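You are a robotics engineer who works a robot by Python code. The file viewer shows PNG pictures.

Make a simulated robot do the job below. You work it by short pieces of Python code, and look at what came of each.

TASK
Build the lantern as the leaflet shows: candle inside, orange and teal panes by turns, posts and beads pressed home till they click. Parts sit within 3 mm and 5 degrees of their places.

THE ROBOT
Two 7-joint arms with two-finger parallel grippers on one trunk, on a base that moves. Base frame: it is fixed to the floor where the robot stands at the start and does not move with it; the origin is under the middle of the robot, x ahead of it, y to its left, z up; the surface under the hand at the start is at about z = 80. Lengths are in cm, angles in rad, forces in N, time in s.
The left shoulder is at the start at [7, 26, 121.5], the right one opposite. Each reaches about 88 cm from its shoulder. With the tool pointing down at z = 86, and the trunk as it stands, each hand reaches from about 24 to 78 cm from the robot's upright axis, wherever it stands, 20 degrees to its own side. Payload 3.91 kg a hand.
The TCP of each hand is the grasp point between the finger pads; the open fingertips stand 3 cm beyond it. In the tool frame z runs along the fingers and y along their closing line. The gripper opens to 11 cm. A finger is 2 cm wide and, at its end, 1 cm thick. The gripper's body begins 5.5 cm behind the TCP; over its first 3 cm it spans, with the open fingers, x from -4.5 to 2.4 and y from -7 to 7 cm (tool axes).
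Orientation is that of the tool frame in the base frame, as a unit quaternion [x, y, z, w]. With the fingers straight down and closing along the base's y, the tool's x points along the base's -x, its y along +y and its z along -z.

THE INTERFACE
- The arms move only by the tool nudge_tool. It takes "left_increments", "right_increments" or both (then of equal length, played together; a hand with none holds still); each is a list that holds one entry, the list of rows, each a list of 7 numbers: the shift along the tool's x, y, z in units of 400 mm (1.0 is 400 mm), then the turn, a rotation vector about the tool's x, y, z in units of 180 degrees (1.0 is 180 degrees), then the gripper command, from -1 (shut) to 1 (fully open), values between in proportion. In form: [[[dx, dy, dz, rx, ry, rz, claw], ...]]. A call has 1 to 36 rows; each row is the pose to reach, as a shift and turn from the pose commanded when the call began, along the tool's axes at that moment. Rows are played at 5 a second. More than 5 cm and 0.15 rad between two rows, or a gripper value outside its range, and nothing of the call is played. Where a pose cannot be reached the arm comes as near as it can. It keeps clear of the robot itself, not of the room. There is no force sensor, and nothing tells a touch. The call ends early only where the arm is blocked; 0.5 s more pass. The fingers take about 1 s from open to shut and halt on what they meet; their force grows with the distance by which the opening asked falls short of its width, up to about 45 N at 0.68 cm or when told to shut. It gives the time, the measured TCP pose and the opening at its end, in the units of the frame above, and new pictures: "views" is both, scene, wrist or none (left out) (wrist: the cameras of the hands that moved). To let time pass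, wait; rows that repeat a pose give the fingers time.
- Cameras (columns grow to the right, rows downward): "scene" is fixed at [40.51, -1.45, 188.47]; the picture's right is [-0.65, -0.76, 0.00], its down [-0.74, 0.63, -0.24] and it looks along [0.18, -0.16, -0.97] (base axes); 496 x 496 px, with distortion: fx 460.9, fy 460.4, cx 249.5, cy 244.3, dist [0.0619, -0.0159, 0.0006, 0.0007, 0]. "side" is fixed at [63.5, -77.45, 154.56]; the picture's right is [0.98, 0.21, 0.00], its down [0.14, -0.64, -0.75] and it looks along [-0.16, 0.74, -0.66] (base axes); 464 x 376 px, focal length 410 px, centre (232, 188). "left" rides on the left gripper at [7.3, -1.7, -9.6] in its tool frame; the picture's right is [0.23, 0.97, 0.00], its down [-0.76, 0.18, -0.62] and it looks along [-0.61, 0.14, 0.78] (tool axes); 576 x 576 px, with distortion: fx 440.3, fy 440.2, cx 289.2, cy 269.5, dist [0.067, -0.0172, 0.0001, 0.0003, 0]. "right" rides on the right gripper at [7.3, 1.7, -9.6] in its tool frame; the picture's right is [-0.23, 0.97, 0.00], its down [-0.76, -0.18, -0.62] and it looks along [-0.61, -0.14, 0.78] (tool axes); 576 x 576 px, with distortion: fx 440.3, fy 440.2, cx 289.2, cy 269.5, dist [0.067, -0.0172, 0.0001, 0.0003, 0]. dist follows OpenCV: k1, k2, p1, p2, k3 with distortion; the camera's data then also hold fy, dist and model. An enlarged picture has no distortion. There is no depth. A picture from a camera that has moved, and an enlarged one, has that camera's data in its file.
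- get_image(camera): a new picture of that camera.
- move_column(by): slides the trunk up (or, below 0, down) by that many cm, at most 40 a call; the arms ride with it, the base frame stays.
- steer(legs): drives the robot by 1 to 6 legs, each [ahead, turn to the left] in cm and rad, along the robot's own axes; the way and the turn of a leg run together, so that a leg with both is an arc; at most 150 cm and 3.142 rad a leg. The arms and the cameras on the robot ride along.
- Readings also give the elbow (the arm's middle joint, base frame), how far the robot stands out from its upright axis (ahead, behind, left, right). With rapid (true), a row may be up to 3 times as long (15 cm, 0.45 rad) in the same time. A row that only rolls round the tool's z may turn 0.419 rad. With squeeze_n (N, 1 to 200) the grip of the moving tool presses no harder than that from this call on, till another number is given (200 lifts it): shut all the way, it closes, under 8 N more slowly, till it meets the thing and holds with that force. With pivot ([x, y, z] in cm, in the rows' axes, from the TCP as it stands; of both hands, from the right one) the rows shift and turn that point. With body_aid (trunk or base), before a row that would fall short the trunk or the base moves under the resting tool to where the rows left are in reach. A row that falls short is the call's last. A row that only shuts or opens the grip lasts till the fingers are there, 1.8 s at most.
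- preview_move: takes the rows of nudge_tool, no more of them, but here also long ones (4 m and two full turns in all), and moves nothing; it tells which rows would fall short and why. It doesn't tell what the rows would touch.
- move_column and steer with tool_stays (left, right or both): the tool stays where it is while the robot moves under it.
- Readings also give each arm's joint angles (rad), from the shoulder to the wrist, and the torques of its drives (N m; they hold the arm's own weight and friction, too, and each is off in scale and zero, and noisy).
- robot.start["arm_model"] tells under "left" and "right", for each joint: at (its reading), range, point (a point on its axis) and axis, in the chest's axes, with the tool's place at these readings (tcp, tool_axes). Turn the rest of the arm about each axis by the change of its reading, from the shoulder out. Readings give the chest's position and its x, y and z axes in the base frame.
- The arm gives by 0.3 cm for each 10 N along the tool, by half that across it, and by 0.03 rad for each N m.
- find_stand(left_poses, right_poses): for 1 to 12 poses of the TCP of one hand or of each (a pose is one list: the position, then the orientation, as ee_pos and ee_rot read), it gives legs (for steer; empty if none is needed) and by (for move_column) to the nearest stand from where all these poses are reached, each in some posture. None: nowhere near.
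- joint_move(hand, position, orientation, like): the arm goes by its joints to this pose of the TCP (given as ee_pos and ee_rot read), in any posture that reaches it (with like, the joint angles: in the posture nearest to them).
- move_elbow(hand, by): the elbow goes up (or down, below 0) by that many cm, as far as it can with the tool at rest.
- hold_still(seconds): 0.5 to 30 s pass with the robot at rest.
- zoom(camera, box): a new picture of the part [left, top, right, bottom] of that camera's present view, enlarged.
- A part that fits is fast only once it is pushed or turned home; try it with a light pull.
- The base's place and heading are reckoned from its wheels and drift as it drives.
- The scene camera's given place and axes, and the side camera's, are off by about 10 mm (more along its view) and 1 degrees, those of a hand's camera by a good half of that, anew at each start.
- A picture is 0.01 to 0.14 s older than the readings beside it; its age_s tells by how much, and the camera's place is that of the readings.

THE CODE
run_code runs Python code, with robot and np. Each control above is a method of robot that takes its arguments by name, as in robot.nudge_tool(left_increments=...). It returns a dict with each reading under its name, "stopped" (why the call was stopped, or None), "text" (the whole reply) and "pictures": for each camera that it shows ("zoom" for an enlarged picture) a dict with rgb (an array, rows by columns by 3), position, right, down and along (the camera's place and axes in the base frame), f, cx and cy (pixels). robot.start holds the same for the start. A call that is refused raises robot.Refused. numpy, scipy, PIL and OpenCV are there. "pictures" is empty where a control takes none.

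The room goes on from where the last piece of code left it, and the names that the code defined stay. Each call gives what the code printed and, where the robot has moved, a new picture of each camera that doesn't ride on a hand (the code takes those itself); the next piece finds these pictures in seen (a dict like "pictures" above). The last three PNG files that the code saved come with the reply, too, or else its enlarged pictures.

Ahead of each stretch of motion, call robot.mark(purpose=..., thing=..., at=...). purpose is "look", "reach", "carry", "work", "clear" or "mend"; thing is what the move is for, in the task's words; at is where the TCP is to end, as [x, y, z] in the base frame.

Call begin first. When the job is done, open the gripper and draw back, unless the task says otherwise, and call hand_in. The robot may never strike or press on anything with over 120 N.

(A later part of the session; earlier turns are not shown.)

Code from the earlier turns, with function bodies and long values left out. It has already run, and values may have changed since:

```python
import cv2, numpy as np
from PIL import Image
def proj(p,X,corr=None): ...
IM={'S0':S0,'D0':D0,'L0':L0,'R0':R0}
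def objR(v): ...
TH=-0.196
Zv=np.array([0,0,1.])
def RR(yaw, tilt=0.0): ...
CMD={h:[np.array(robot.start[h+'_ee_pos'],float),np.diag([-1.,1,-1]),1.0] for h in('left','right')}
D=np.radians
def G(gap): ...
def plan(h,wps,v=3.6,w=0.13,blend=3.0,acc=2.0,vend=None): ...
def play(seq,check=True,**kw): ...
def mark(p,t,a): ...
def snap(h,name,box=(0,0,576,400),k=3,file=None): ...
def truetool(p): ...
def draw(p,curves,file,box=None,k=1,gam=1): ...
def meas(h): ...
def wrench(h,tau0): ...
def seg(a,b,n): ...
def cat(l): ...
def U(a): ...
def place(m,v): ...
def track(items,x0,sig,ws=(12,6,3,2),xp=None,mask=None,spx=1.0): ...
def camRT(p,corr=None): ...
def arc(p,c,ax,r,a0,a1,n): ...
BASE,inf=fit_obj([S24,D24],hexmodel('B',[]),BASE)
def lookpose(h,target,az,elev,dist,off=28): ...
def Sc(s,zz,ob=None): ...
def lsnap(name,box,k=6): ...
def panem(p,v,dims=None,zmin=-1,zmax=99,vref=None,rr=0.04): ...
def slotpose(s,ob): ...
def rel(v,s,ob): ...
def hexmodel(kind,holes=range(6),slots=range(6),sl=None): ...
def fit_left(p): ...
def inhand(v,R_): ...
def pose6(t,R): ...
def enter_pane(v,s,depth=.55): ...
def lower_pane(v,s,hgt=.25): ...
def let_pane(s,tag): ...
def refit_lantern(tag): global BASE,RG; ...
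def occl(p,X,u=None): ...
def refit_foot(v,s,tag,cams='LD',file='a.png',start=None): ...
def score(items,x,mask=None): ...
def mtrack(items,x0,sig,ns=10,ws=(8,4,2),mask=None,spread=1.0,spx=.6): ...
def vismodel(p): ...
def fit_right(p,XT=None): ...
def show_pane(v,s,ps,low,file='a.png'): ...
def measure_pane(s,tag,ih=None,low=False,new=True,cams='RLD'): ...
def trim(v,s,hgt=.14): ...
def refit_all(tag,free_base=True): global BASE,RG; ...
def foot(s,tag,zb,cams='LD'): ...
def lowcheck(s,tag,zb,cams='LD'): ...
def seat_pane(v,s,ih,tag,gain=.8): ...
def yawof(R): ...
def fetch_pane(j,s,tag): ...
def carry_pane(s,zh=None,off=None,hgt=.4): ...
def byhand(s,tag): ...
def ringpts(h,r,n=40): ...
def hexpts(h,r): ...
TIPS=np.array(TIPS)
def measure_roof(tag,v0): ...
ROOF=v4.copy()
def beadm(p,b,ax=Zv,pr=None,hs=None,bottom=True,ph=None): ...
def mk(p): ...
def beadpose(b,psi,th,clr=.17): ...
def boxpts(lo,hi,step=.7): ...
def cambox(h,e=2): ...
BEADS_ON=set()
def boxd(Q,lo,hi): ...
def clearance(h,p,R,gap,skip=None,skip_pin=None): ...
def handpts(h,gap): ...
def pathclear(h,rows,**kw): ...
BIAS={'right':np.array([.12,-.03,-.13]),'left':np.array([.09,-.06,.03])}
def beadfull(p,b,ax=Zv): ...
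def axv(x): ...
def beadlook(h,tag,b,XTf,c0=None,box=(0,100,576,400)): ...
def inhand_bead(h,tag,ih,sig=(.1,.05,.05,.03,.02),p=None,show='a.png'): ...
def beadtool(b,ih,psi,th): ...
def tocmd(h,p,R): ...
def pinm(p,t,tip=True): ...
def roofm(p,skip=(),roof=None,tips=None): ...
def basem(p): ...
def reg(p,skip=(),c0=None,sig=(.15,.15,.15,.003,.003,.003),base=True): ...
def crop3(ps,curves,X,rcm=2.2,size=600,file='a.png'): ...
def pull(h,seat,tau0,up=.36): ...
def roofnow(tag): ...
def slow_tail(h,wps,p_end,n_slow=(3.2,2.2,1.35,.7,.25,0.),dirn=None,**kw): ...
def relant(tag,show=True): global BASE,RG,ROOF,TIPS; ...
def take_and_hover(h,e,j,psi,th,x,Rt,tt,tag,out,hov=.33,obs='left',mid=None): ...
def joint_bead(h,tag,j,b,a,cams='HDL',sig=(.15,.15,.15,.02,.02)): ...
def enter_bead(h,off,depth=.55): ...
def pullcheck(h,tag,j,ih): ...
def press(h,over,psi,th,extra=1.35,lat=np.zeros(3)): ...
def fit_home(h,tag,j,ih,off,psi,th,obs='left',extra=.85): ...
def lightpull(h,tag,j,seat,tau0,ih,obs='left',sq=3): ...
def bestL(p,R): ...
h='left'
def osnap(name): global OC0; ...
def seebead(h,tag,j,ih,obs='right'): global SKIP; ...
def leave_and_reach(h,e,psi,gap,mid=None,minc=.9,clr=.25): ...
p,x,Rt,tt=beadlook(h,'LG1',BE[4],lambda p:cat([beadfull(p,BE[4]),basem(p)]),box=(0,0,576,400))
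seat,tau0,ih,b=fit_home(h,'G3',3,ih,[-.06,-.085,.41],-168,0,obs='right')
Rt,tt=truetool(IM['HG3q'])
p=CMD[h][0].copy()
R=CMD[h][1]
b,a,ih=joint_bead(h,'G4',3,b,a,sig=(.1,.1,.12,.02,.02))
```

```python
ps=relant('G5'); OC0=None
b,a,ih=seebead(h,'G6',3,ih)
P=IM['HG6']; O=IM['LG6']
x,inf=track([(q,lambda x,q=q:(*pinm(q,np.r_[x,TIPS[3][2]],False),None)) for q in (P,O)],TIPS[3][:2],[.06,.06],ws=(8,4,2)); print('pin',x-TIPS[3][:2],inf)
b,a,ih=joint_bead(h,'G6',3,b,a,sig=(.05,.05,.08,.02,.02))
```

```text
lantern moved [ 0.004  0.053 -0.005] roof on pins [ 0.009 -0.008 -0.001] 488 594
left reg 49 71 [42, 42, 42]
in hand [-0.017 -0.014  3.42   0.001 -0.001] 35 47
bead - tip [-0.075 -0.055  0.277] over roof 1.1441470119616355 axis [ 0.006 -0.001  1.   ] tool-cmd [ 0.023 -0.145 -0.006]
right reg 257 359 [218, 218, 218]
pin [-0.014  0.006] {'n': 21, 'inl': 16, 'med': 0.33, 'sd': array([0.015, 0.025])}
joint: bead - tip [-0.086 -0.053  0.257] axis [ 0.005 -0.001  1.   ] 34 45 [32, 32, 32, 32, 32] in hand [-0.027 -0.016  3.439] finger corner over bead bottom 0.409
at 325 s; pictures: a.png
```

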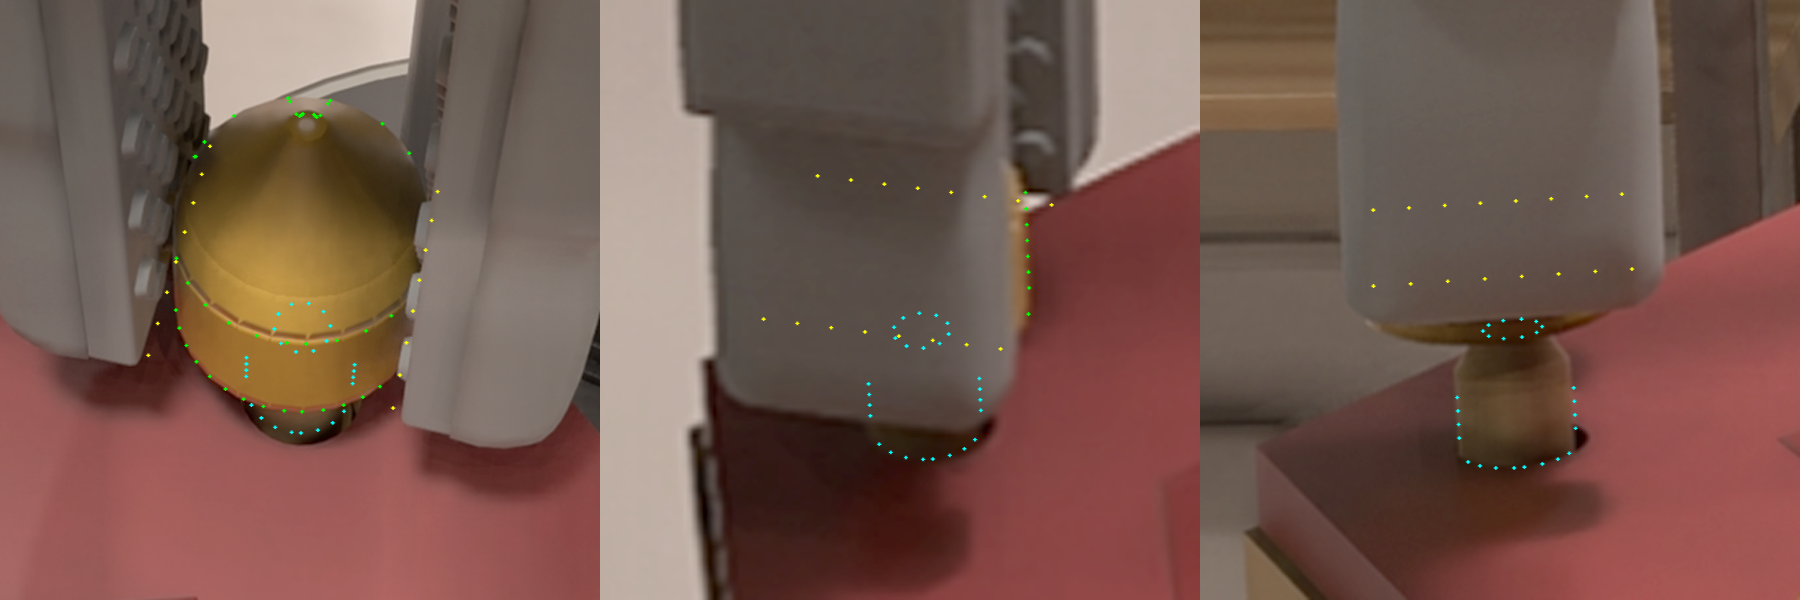

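```python
mark('carry','bead',CMD[h][0]-[0,0,1.08])
seat,tau0,ih,b=fit_home(h,'G7',3,ih,[-.055,-.045,.29],-168,0,obs='right')
def obs_depth(tag,j):
    O=IM['L'+tag]
    x,inf=mtrack([(O,lambda x:(*arc(O,TIPS[j]+[0,0,x[0]],Zv,.893,2,50,12),None))],np.array([-.7]),[.2],ws=(14,8,4,2)); print('depth by right camera',x,inf['inl'],inf['n'],inf['scores']); return x[0]
d1=obs_depth('G7p',3)
R=CMD[h][1]; mark('work','bead',seat+[0,0,.35]); z0=meas(h)[0][2]
play({h:[((CMD[h][0]+seat)/2,R,-1),(seat,R,-1)]})
play({h:[(seat,R,-1)]*4+[(seat+[0,0,t],R,-1) for t in(.1,.22,.36)]},squeeze_n=1.2); print('pull',wrench(h,tau0),'hand rose',meas(h)[0][2]-z0)
_=seebead(h,'G7q',3,ih); d2=obs_depth('G7q',3)
crop3([IM['LG7p'],IM['LG7q'],IM['HG7q']],lambda p:[arc(p,TIPS[3]-[0,0,.8],Zv,.893,2,70,6)[0]],TIPS[3]-[0,0,.5],rcm=1.8)
```

```text
t=325.9 left pos [43.663 -6.32  99.38 ] err [ 0.183 -0.212  0.164] rot [0.002 0.005 0.001] gap 1.66 q [ 1.998 -0.026 -1.862  2.173 -1.077  0.202  0.822] m 0.34 j4
enter [ 0.752 -0.524 -0.747] 0.5799999999999983 of 0.8400000000000001
t=327.0 left pos [43.533 -6.231 98.98 ] err [ 0.053 -0.123  0.864] rot [-0.002  0.001 -0.001] gap 1.66 q [ 1.986 -0.026 -1.869  2.171 -1.077  0.188  0.817] m 0.34 j4
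force [-0.363  0.502 22.642] went down 0.3999999999999915
left reg 50 69 [46, 45, 45]
in hand [-0.026 -0.01   3.439  0.    -0.002] 37 42
bead - tip [ 0.045 -0.006 -0.756] over roof 0.11172138823565092 axis [0.003 0.004 1.   ] tool-cmd [ 0.09  -0.128  0.921]
right reg 259 337 [213, 212, 212]
joint: bead - tip [ 0.007 -0.012 -0.754] axis [0.005 0.004 1.   ] 34 44 [27, 27, 27, 27, 27] in hand [-0.064 -0.004  3.437] finger corner over bead bottom 0.413
depth by right camera [-0.676] 11 15 [10, 10, 10, 10, 10]
t=327.5 left pos [43.553 -6.231 98.99 ] err [ 0.073 -0.123  0.024] rot [0.    0.005 0.001] gap 1.66 q [ 1.99  -0.024 -1.866  2.173 -1.079  0.194  0.819] m 0.34 j4
t=329.3 left pos [43.663 -6.34  99.21 ] err [ 0.183 -0.232 -0.116] rot [ 0.002  0.001 -0.001] gap 1.79 q [ 1.993 -0.026 -1.861  2.173 -1.082  0.197  0.822] m 0.34 j4
pull [-0.271 -0.551 -6.514] hand rose 0.22999999999998977
left reg 56 72 [49, 49, 49]
in hand [ 0.019 -0.023  3.451  0.008 -0.004] 40 48
bead - tip [ 0.118 -0.007 -0.576] over roof 0.2920558590901976 axis [0.014 0.004 1.   ] tool-cmd [ 0.121 -0.155 -0.096]
right reg 246 325 [199, 199, 199]
depth by right camera [-0.811] 23 24 [22, 22, 22, 9, 9]
at 329 s; pictures: scene, side, a.png
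```

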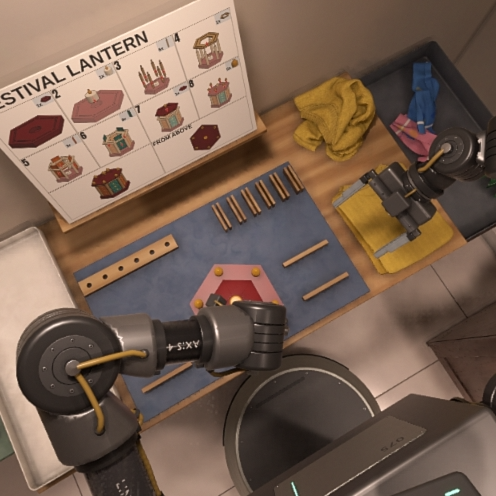

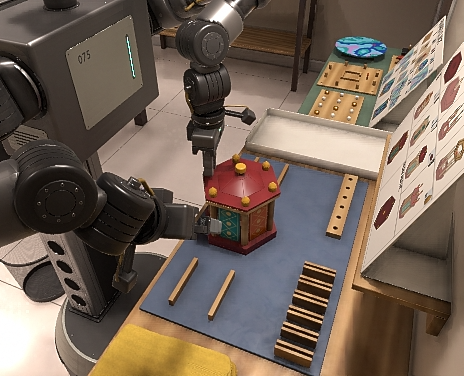

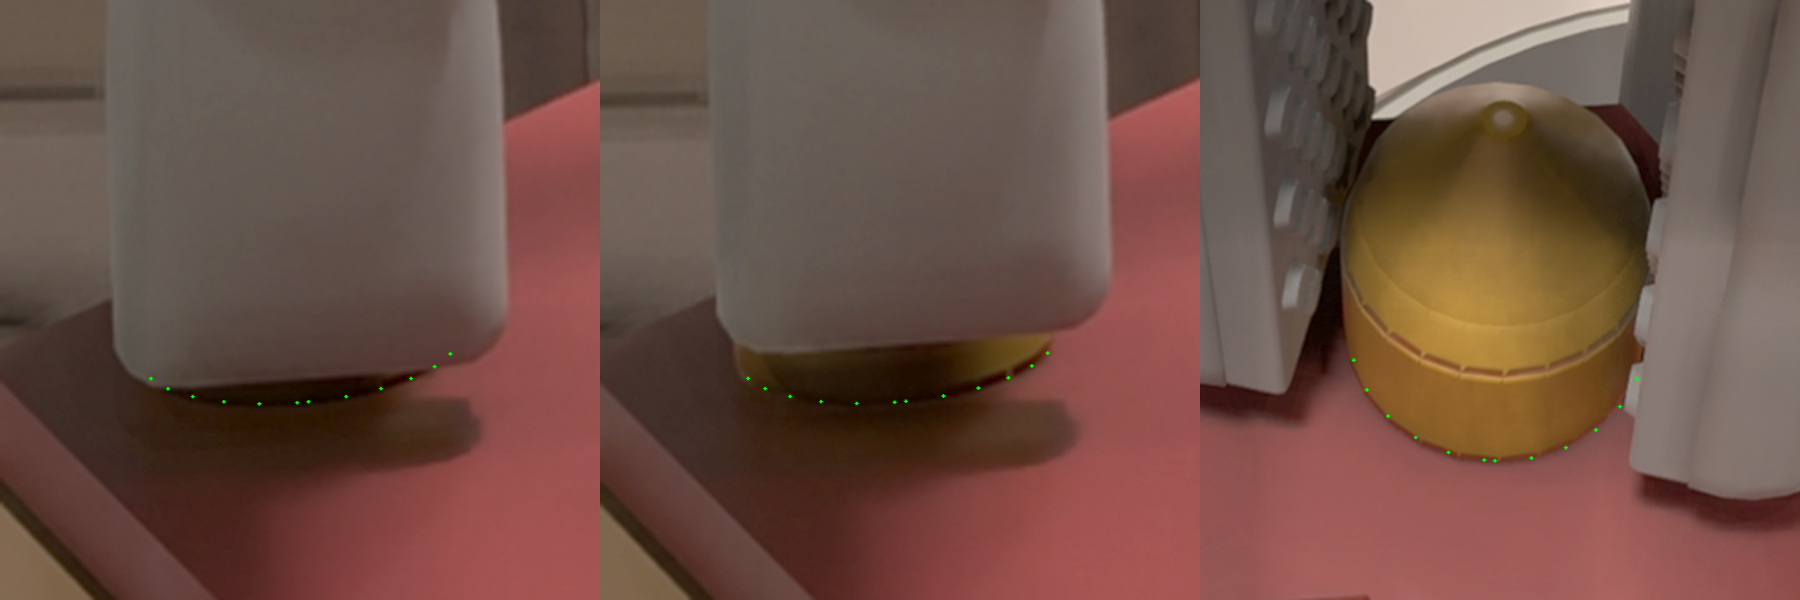

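```python
BEADS_ON.add(3)
po,Ro=lookpose('left',np.r_[BASE[:2],93],TH-D(100),D(22),44); print(po,bestL(po,Ro))
p=CMD[h][0].copy(); R=CMD[h][1]; mark('clear','bead',po)
play({h:[(p-[0,0,.15],R,G(3.2))]},squeeze_n=200); p=CMD[h][0].copy()
rows=plan(h,[(p+[0,0,5.5],None,None),(np.r_[(p[:2]*.6+po[:2]*.4),107],RR(TH+D(-140),D(12)),G(6)),(po,Ro,1.)],blend=3,acc=1.5,v=3.4,w=.14)
c=pathclear(h,rows[2:]); print(len(rows),c); assert min(v[0] for v in c.values())>2
play({h:rows})
ps=relant('Z1'); SKIP=(); OC0=None
O=snap('right','ZO',(150,0,420,270),4); reg(O)
L=snap('left','ZL',(150,0,430,300),4); reg(L)
S,Dd=ps
for j in range(6):
    x,inf=mtrack([(q,lambda x,q=q:(*beadfull(q,x[:3],axv(x)),None)) for q in (O,L,Dd)],np.r_[TIPS[j]-[0,0,.72],0,0],[.06,.06,.1,.02,.02],ws=(8,4,2)); print('bead',j,x[:3]-TIPS[j],x[3:],inf['inl'],inf['n'])
hh=min(O['rgb'].shape[0],L['rgb'].shape[0]); Image.fromarray(O['rgb'][::-1,::-1]).save('a.png'); Image.fromarray(L['rgb'][::-1,::-1]).save('b.png')
Image.fromarray(np.hstack([S['rgb'][:670],Dd['rgb'][100:770]])).save('c.png')
```

```text
[ 61.374  19.269 106.982] (array([ 2.01,  1.04, -1.97,  1.85, -0.98,  0.74,  0.61]), 0.0, 0.48)
t=329.9 left pos [43.563 -6.211 99.3  ] err [ 0.082 -0.103  0.124] rot [ 0.002  0.001 -0.001] gap 3.19 q [ 1.991 -0.024 -1.862  2.175 -1.082  0.195  0.822] m 0.34 j4
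14 {'roof': (6.04, 0), 'body': (7.42, 0), 'pyr': (5.09, 0), 'knob': (3.97, 1), 'pins': (3.81, 0), 'beads': (9.0, 0), 'shelf': (17.32, 11), 'leaflet': (16.44, 11), 'racks': (24.44, 11)}
t=333.2 left pos [ 61.424  19.037 106.9  ] err [ 0.05  -0.232 -0.082] rot [0.005 0.003 0.   ] gap 10.91 q [ 1.984  1.042 -1.934  1.845 -1.012  0.737  0.607] m 0.45 j5
lantern moved [-0.004  0.002  0.   ] roof on pins [-0.008 -0.001 -0.   ] 654 759
right reg 279 381 [235, 235, 235]
left reg 305 377 [262, 261, 261]
bead 0 [-0.003 -0.033 -0.81 ] [-0.005 -0.019] 161 185
bead 1 [-0.    -0.039 -0.808] [-0.007 -0.018] 157 193
bead 2 [-0.005 -0.02  -0.77 ] [-0.001  0.004] 150 196
bead 3 [-0.016 -0.021 -0.798] [-0.002 -0.017] 150 190
bead 4 [ 0.    -0.03  -0.796] [-0.003 -0.011] 140 172
bead 5 [-0.002 -0.034 -0.8  ] [-0.004 -0.014] 160 187
at 333 s; pictures: scene, side, a.png, b.png, c.png
```

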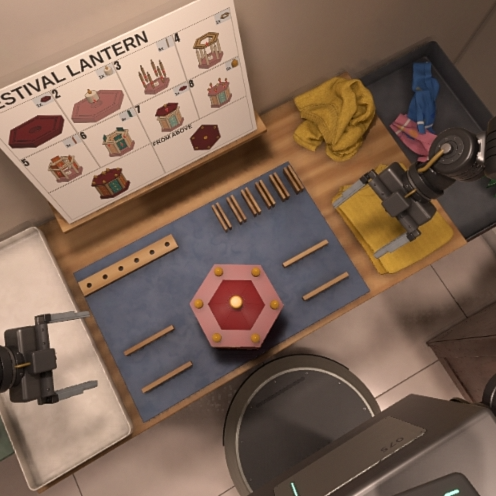

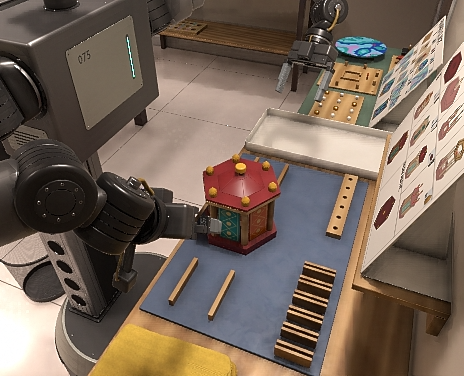

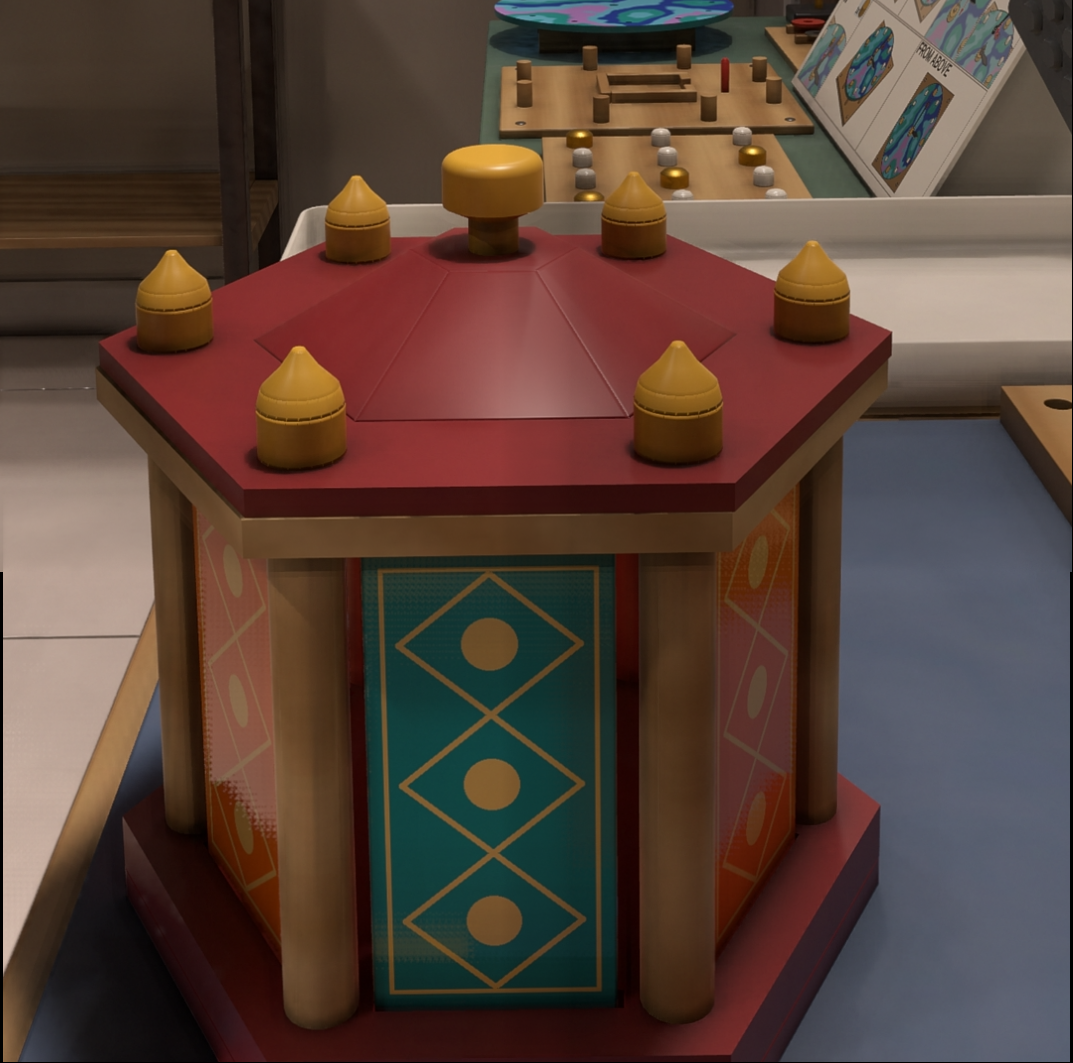

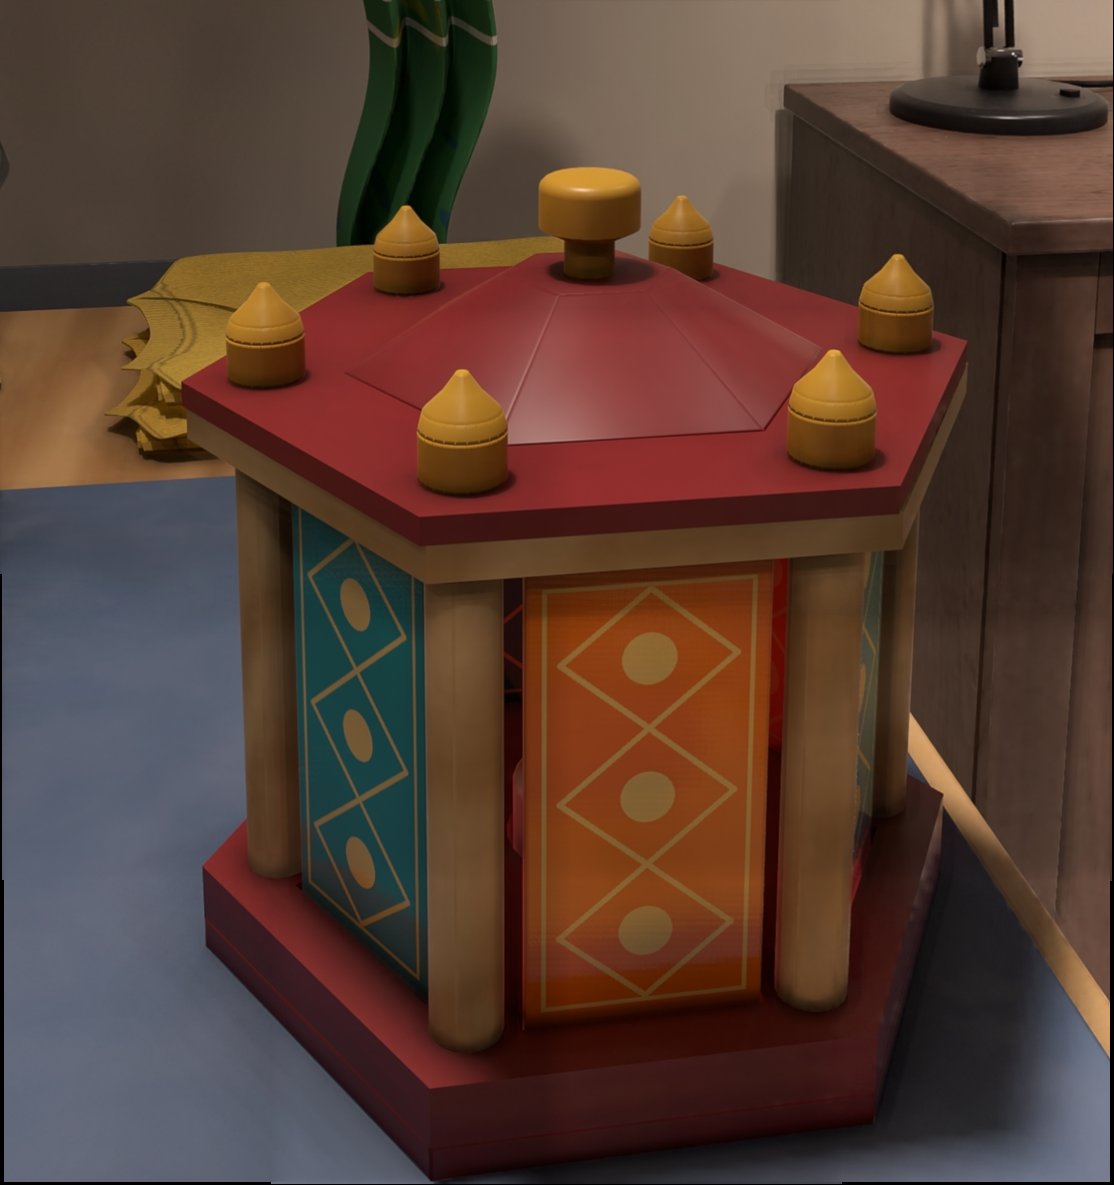

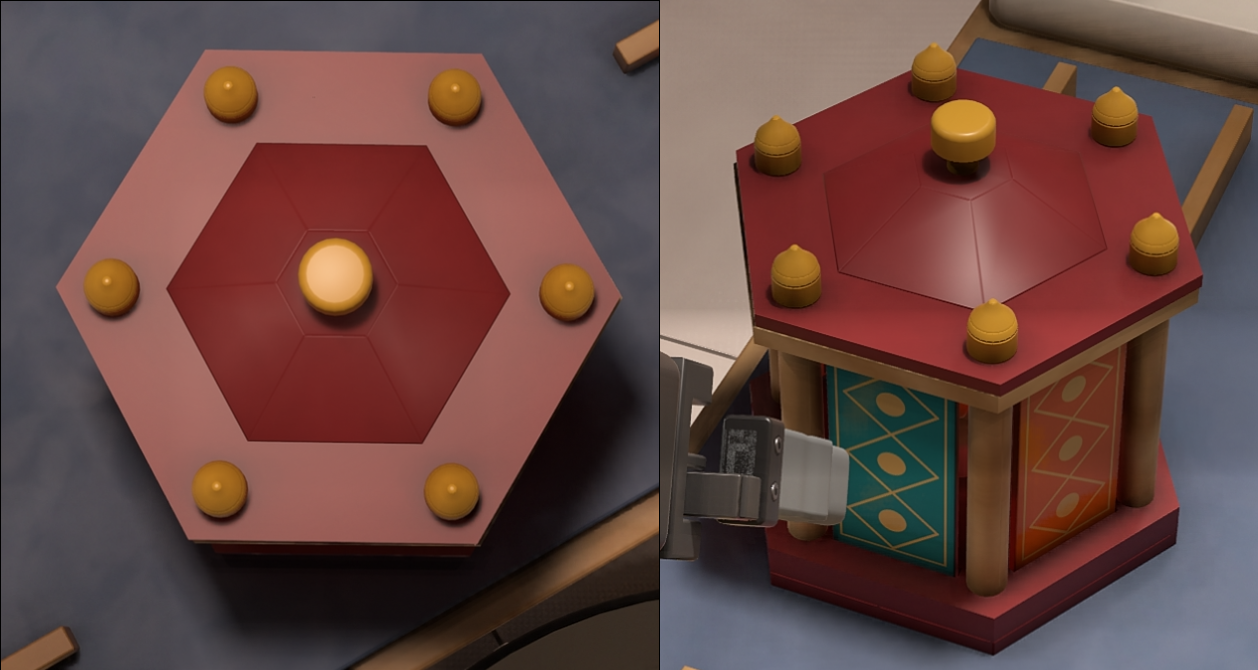

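```python
for j in range(6):
    out=[]
    for q in (O,L):
        x,inf=mtrack([(q,lambda x,q=q:(*beadfull(q,TIPS[j]+[0,0,x[0]]),None))],np.array([-.72]),[.12],ws=(8,4,2)); out.append((round(float(x[0]),3),inf['inl'],inf['n']))
    print('bead',j,out)
def bmodel(p,v):
    c=camRT(p)[1]; l=[]
    for j in range(6):
        a=j*np.pi/3
        if (objR(np.r_[v,np.zeros(6-len(v))])@U(a+np.pi/6))@(c-v[:3])>9:
            l+= [seg(9.49*U(a),9.49*U(a+np.pi/3),16),seg(9.49*U(a)-2.18*Zv,9.49*U(a+np.pi/3)-2.18*Zv,16)]
    return cat(l)
for tag,j in(('B6',4),('B8',4),('C16',5),('C17',5),('Z1',4),('Z1',5)):
    q=IM['D'+tag]; v0=np.r_[BASE,0,0]
    m=bmodel(q,v0); fz=[]
    vb,i1=mtrack([(q,lambda x:(*place(m,x),None))],v0,[.12,.12,.06,.012,.008,.008],ws=(10,5,3,2))
    vr,i2=mtrack([(q,lambda x:(*place(hexmodel('F',[]),x),None))],ROOF,[.12,.12,.06,.012,.008,.008],ws=(10,5,3,2))
    cb=place((np.array([9.49*U(j*np.pi/3)]),np.zeros((1,3))),vb)[0]; cr=place((np.array([9.49*U(j*np.pi/3)]),np.zeros((1,3))),vr)[0]
    ub,ur=proj(q,cb)[0],proj(q,cr)[0]; print(tag,j,'base corner px',ub.round(1),'roof corner px',ur.round(1),'apart',round(float(np.linalg.norm(ub-ur)),2),i1['inl'],i2['inl'])
print('px per cm of height',np.linalg.norm(proj(q,cr)[0]-proj(q,cr+Zv)[0]))
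print('roof vs base',ROOF[:2]-BASE[:2],np.degrees(ROOF[3]-BASE[3]))
```

```text
bead 0 [(-0.841, 52, 64), (-0.769, 57, 65)]
bead 1 [(-0.837, 49, 64), (-0.769, 55, 66)]
bead 2 [(-0.771, 53, 64), (-0.764, 60, 66)]
bead 3 [(-0.767, 41, 62), (-0.763, 59, 65)]
bead 4 [(-0.761, 52, 66), (-0.774, 36, 49)]
bead 5 [(-0.769, 51, 63), (-0.772, 55, 64)]
B6 4 base corner px [108.  645.5] roof corner px [ 94.8 412.6] apart 233.25 79 78
B8 4 base corner px [109.4 646.5] roof corner px [ 98.  411.4] apart 235.34 82 80
C16 5 base corner px [333.4 720.3] roof corner px [339.6 485.9] apart 234.43 80 67
C17 5 base corner px [333.7 718.6] roof corner px [339.8 482.8] apart 235.92 75 67
Z1 4 base corner px [109.3 647.4] roof corner px [ 94.7 413.8] apart 234.14 72 89
Z1 5 base corner px [335.  718.3] roof corner px [340.8 484.4] apart 234.02 72 89
px per cm of height 20.820376398178038
roof vs base [0.055 0.046] -0.25717325533216895
at 333 s; pictures: none, as the robot has not moved
```

```python
def flow(pa,pb,X,r=22):
    ua=proj(pa,np.atleast_2d(X))[0]; ub=proj(pb,np.atleast_2d(X))[0]
    A=cv2.getRectSubPix(cv2.cvtColor(pa['rgb'],cv2.COLOR_RGB2GRAY).astype(np.float32),(2*r,2*r),tuple(map(float,ua))); B=cv2.getRectSubPix(cv2.cvtColor(pb['rgb'],cv2.COLOR_RGB2GRAY).astype(np.float32),(2*r,2*r),tuple(map(float,ub)))
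    W=np.eye(2,3,dtype=np.float32)
    try: cc,W=cv2.findTransformECC(A,B,W,cv2.MOTION_TRANSLATION,(3,100,1e-6),None,3)
    except cv2.error: return None
    return W[:,2].round(1).tolist(),round(cc,2)
for j,seq in((4,('B6','B8','C3')),(5,('C16','C17','D1'))):
    rad=U(BASE[3]+j*np.pi/3); c=np.r_[BASE[:2],0]
    for nm,X in(('base bottom corner',c+9.49*rad+80.9*Zv),('base top corner',c+9.49*rad+83.07*Zv),('post foot',c+8.2*rad+83.1*Zv),('ring corner',c+9.49*rad+94.4*Zv)):
        print(j,nm,'pull',flow(IM['D'+seq[0]],IM['D'+seq[1]],X),'after',flow(IM['D'+seq[0]],IM['D'+seq[2]],X))
rows=[]
for j,seq in((4,('B6','B8','C3')),(5,('C16','C17','D1'))):
    X=np.r_[BASE[:2],0]+8.3*U(BASE[3]+j*np.pi/3)+82.6*Zv; ims=[]
    for t in seq:
        q=IM['D'+t]; u=proj(q,X[None])[0].astype(int); ims.append(draw(q,[],None,(u[0]-50,u[1]-50,u[0]+50,u[1]+50),5,.5))
    rows.append(np.hstack(ims))
Image.fromarray(np.vstack(rows)).save('a.png')
```

```text
4 base bottom corner pull ([-0.10000000149011612, 1.899999976158142], 0.99) after ([0.30000001192092896, 3.0999999046325684], 0.91)
4 base top corner pull ([0.30000001192092896, -0.20000000298023224], 0.93) after ([-0.699999988079071, 1.399999976158142], 0.93)
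4 post foot pull ([0.8999999761581421, 0.699999988079071], 0.99) after ([0.10000000149011612, 3.299999952316284], 0.99)
4 ring corner pull ([1.899999976158142, -1.899999976158142], 0.99) after ([-0.20000000298023224, 1.2000000476837158], 0.98)
5 base bottom corner pull ([0.800000011920929, -0.5], 0.99) after ([-15.5, -1.5], 0.95)
5 base top corner pull ([0.6000000238418579, -1.2000000476837158], 0.93) after ([12.399999618530273, -6.599999904632568], 0.69)
5 post foot pull ([0.20000000298023224, -1.2999999523162842], 0.98) after None
5 ring corner pull ([0.20000000298023224, -3.0999999046325684], 0.99) after ([1.100000023841858, -0.30000001192092896], 0.96)
at 333 s; pictures: a.png
```

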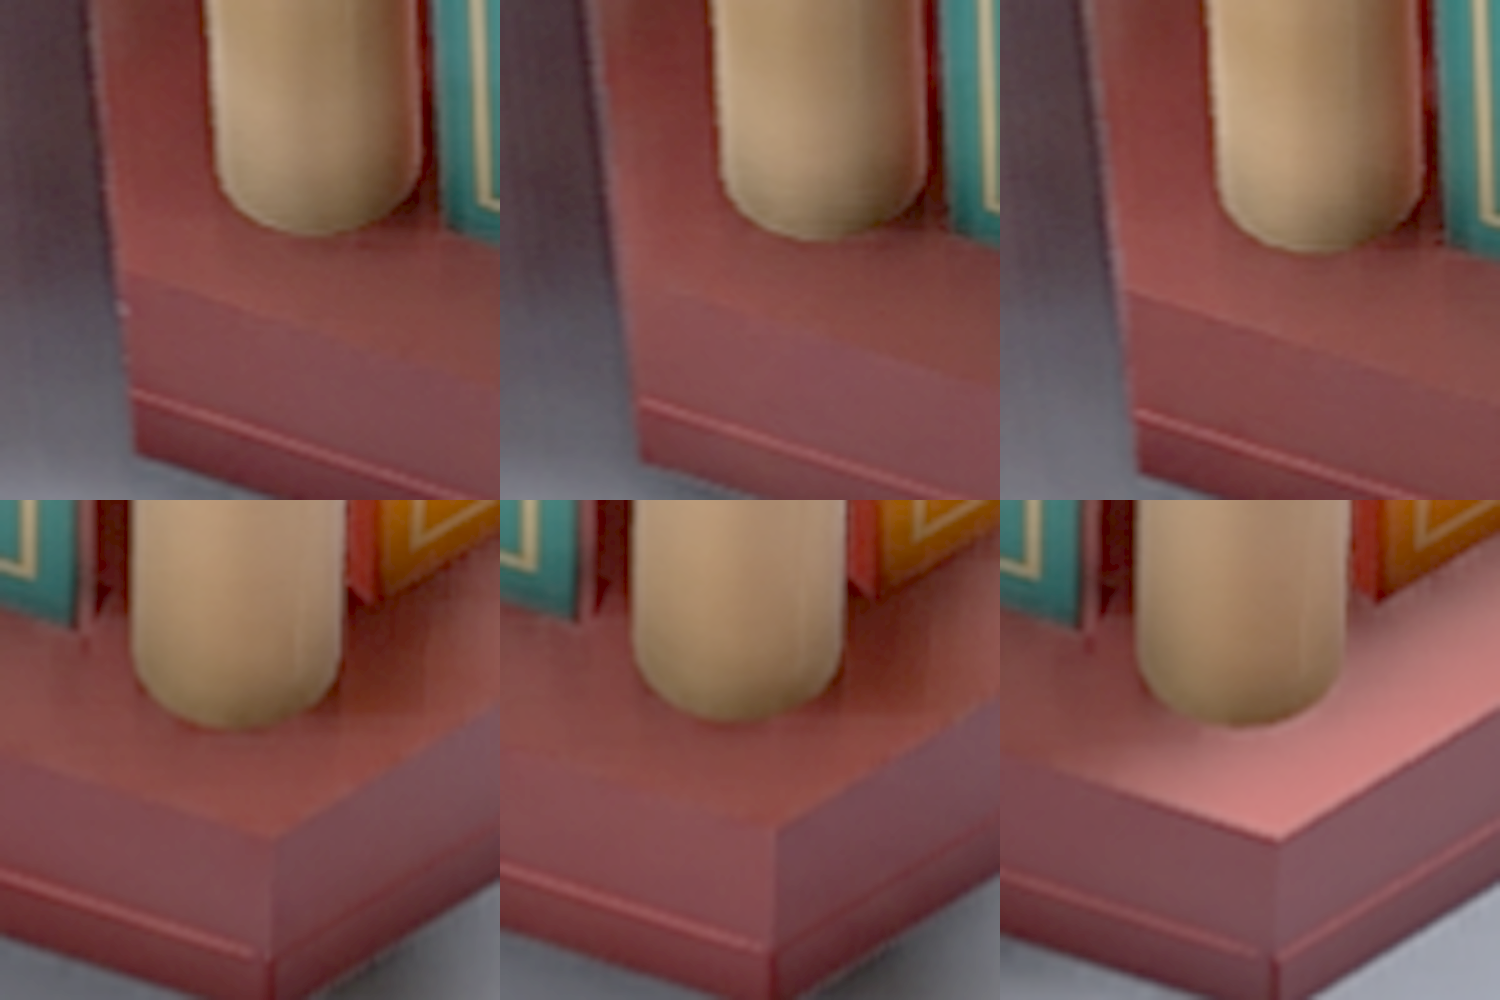

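Request:
hand_in()

```text
Handed in.
```

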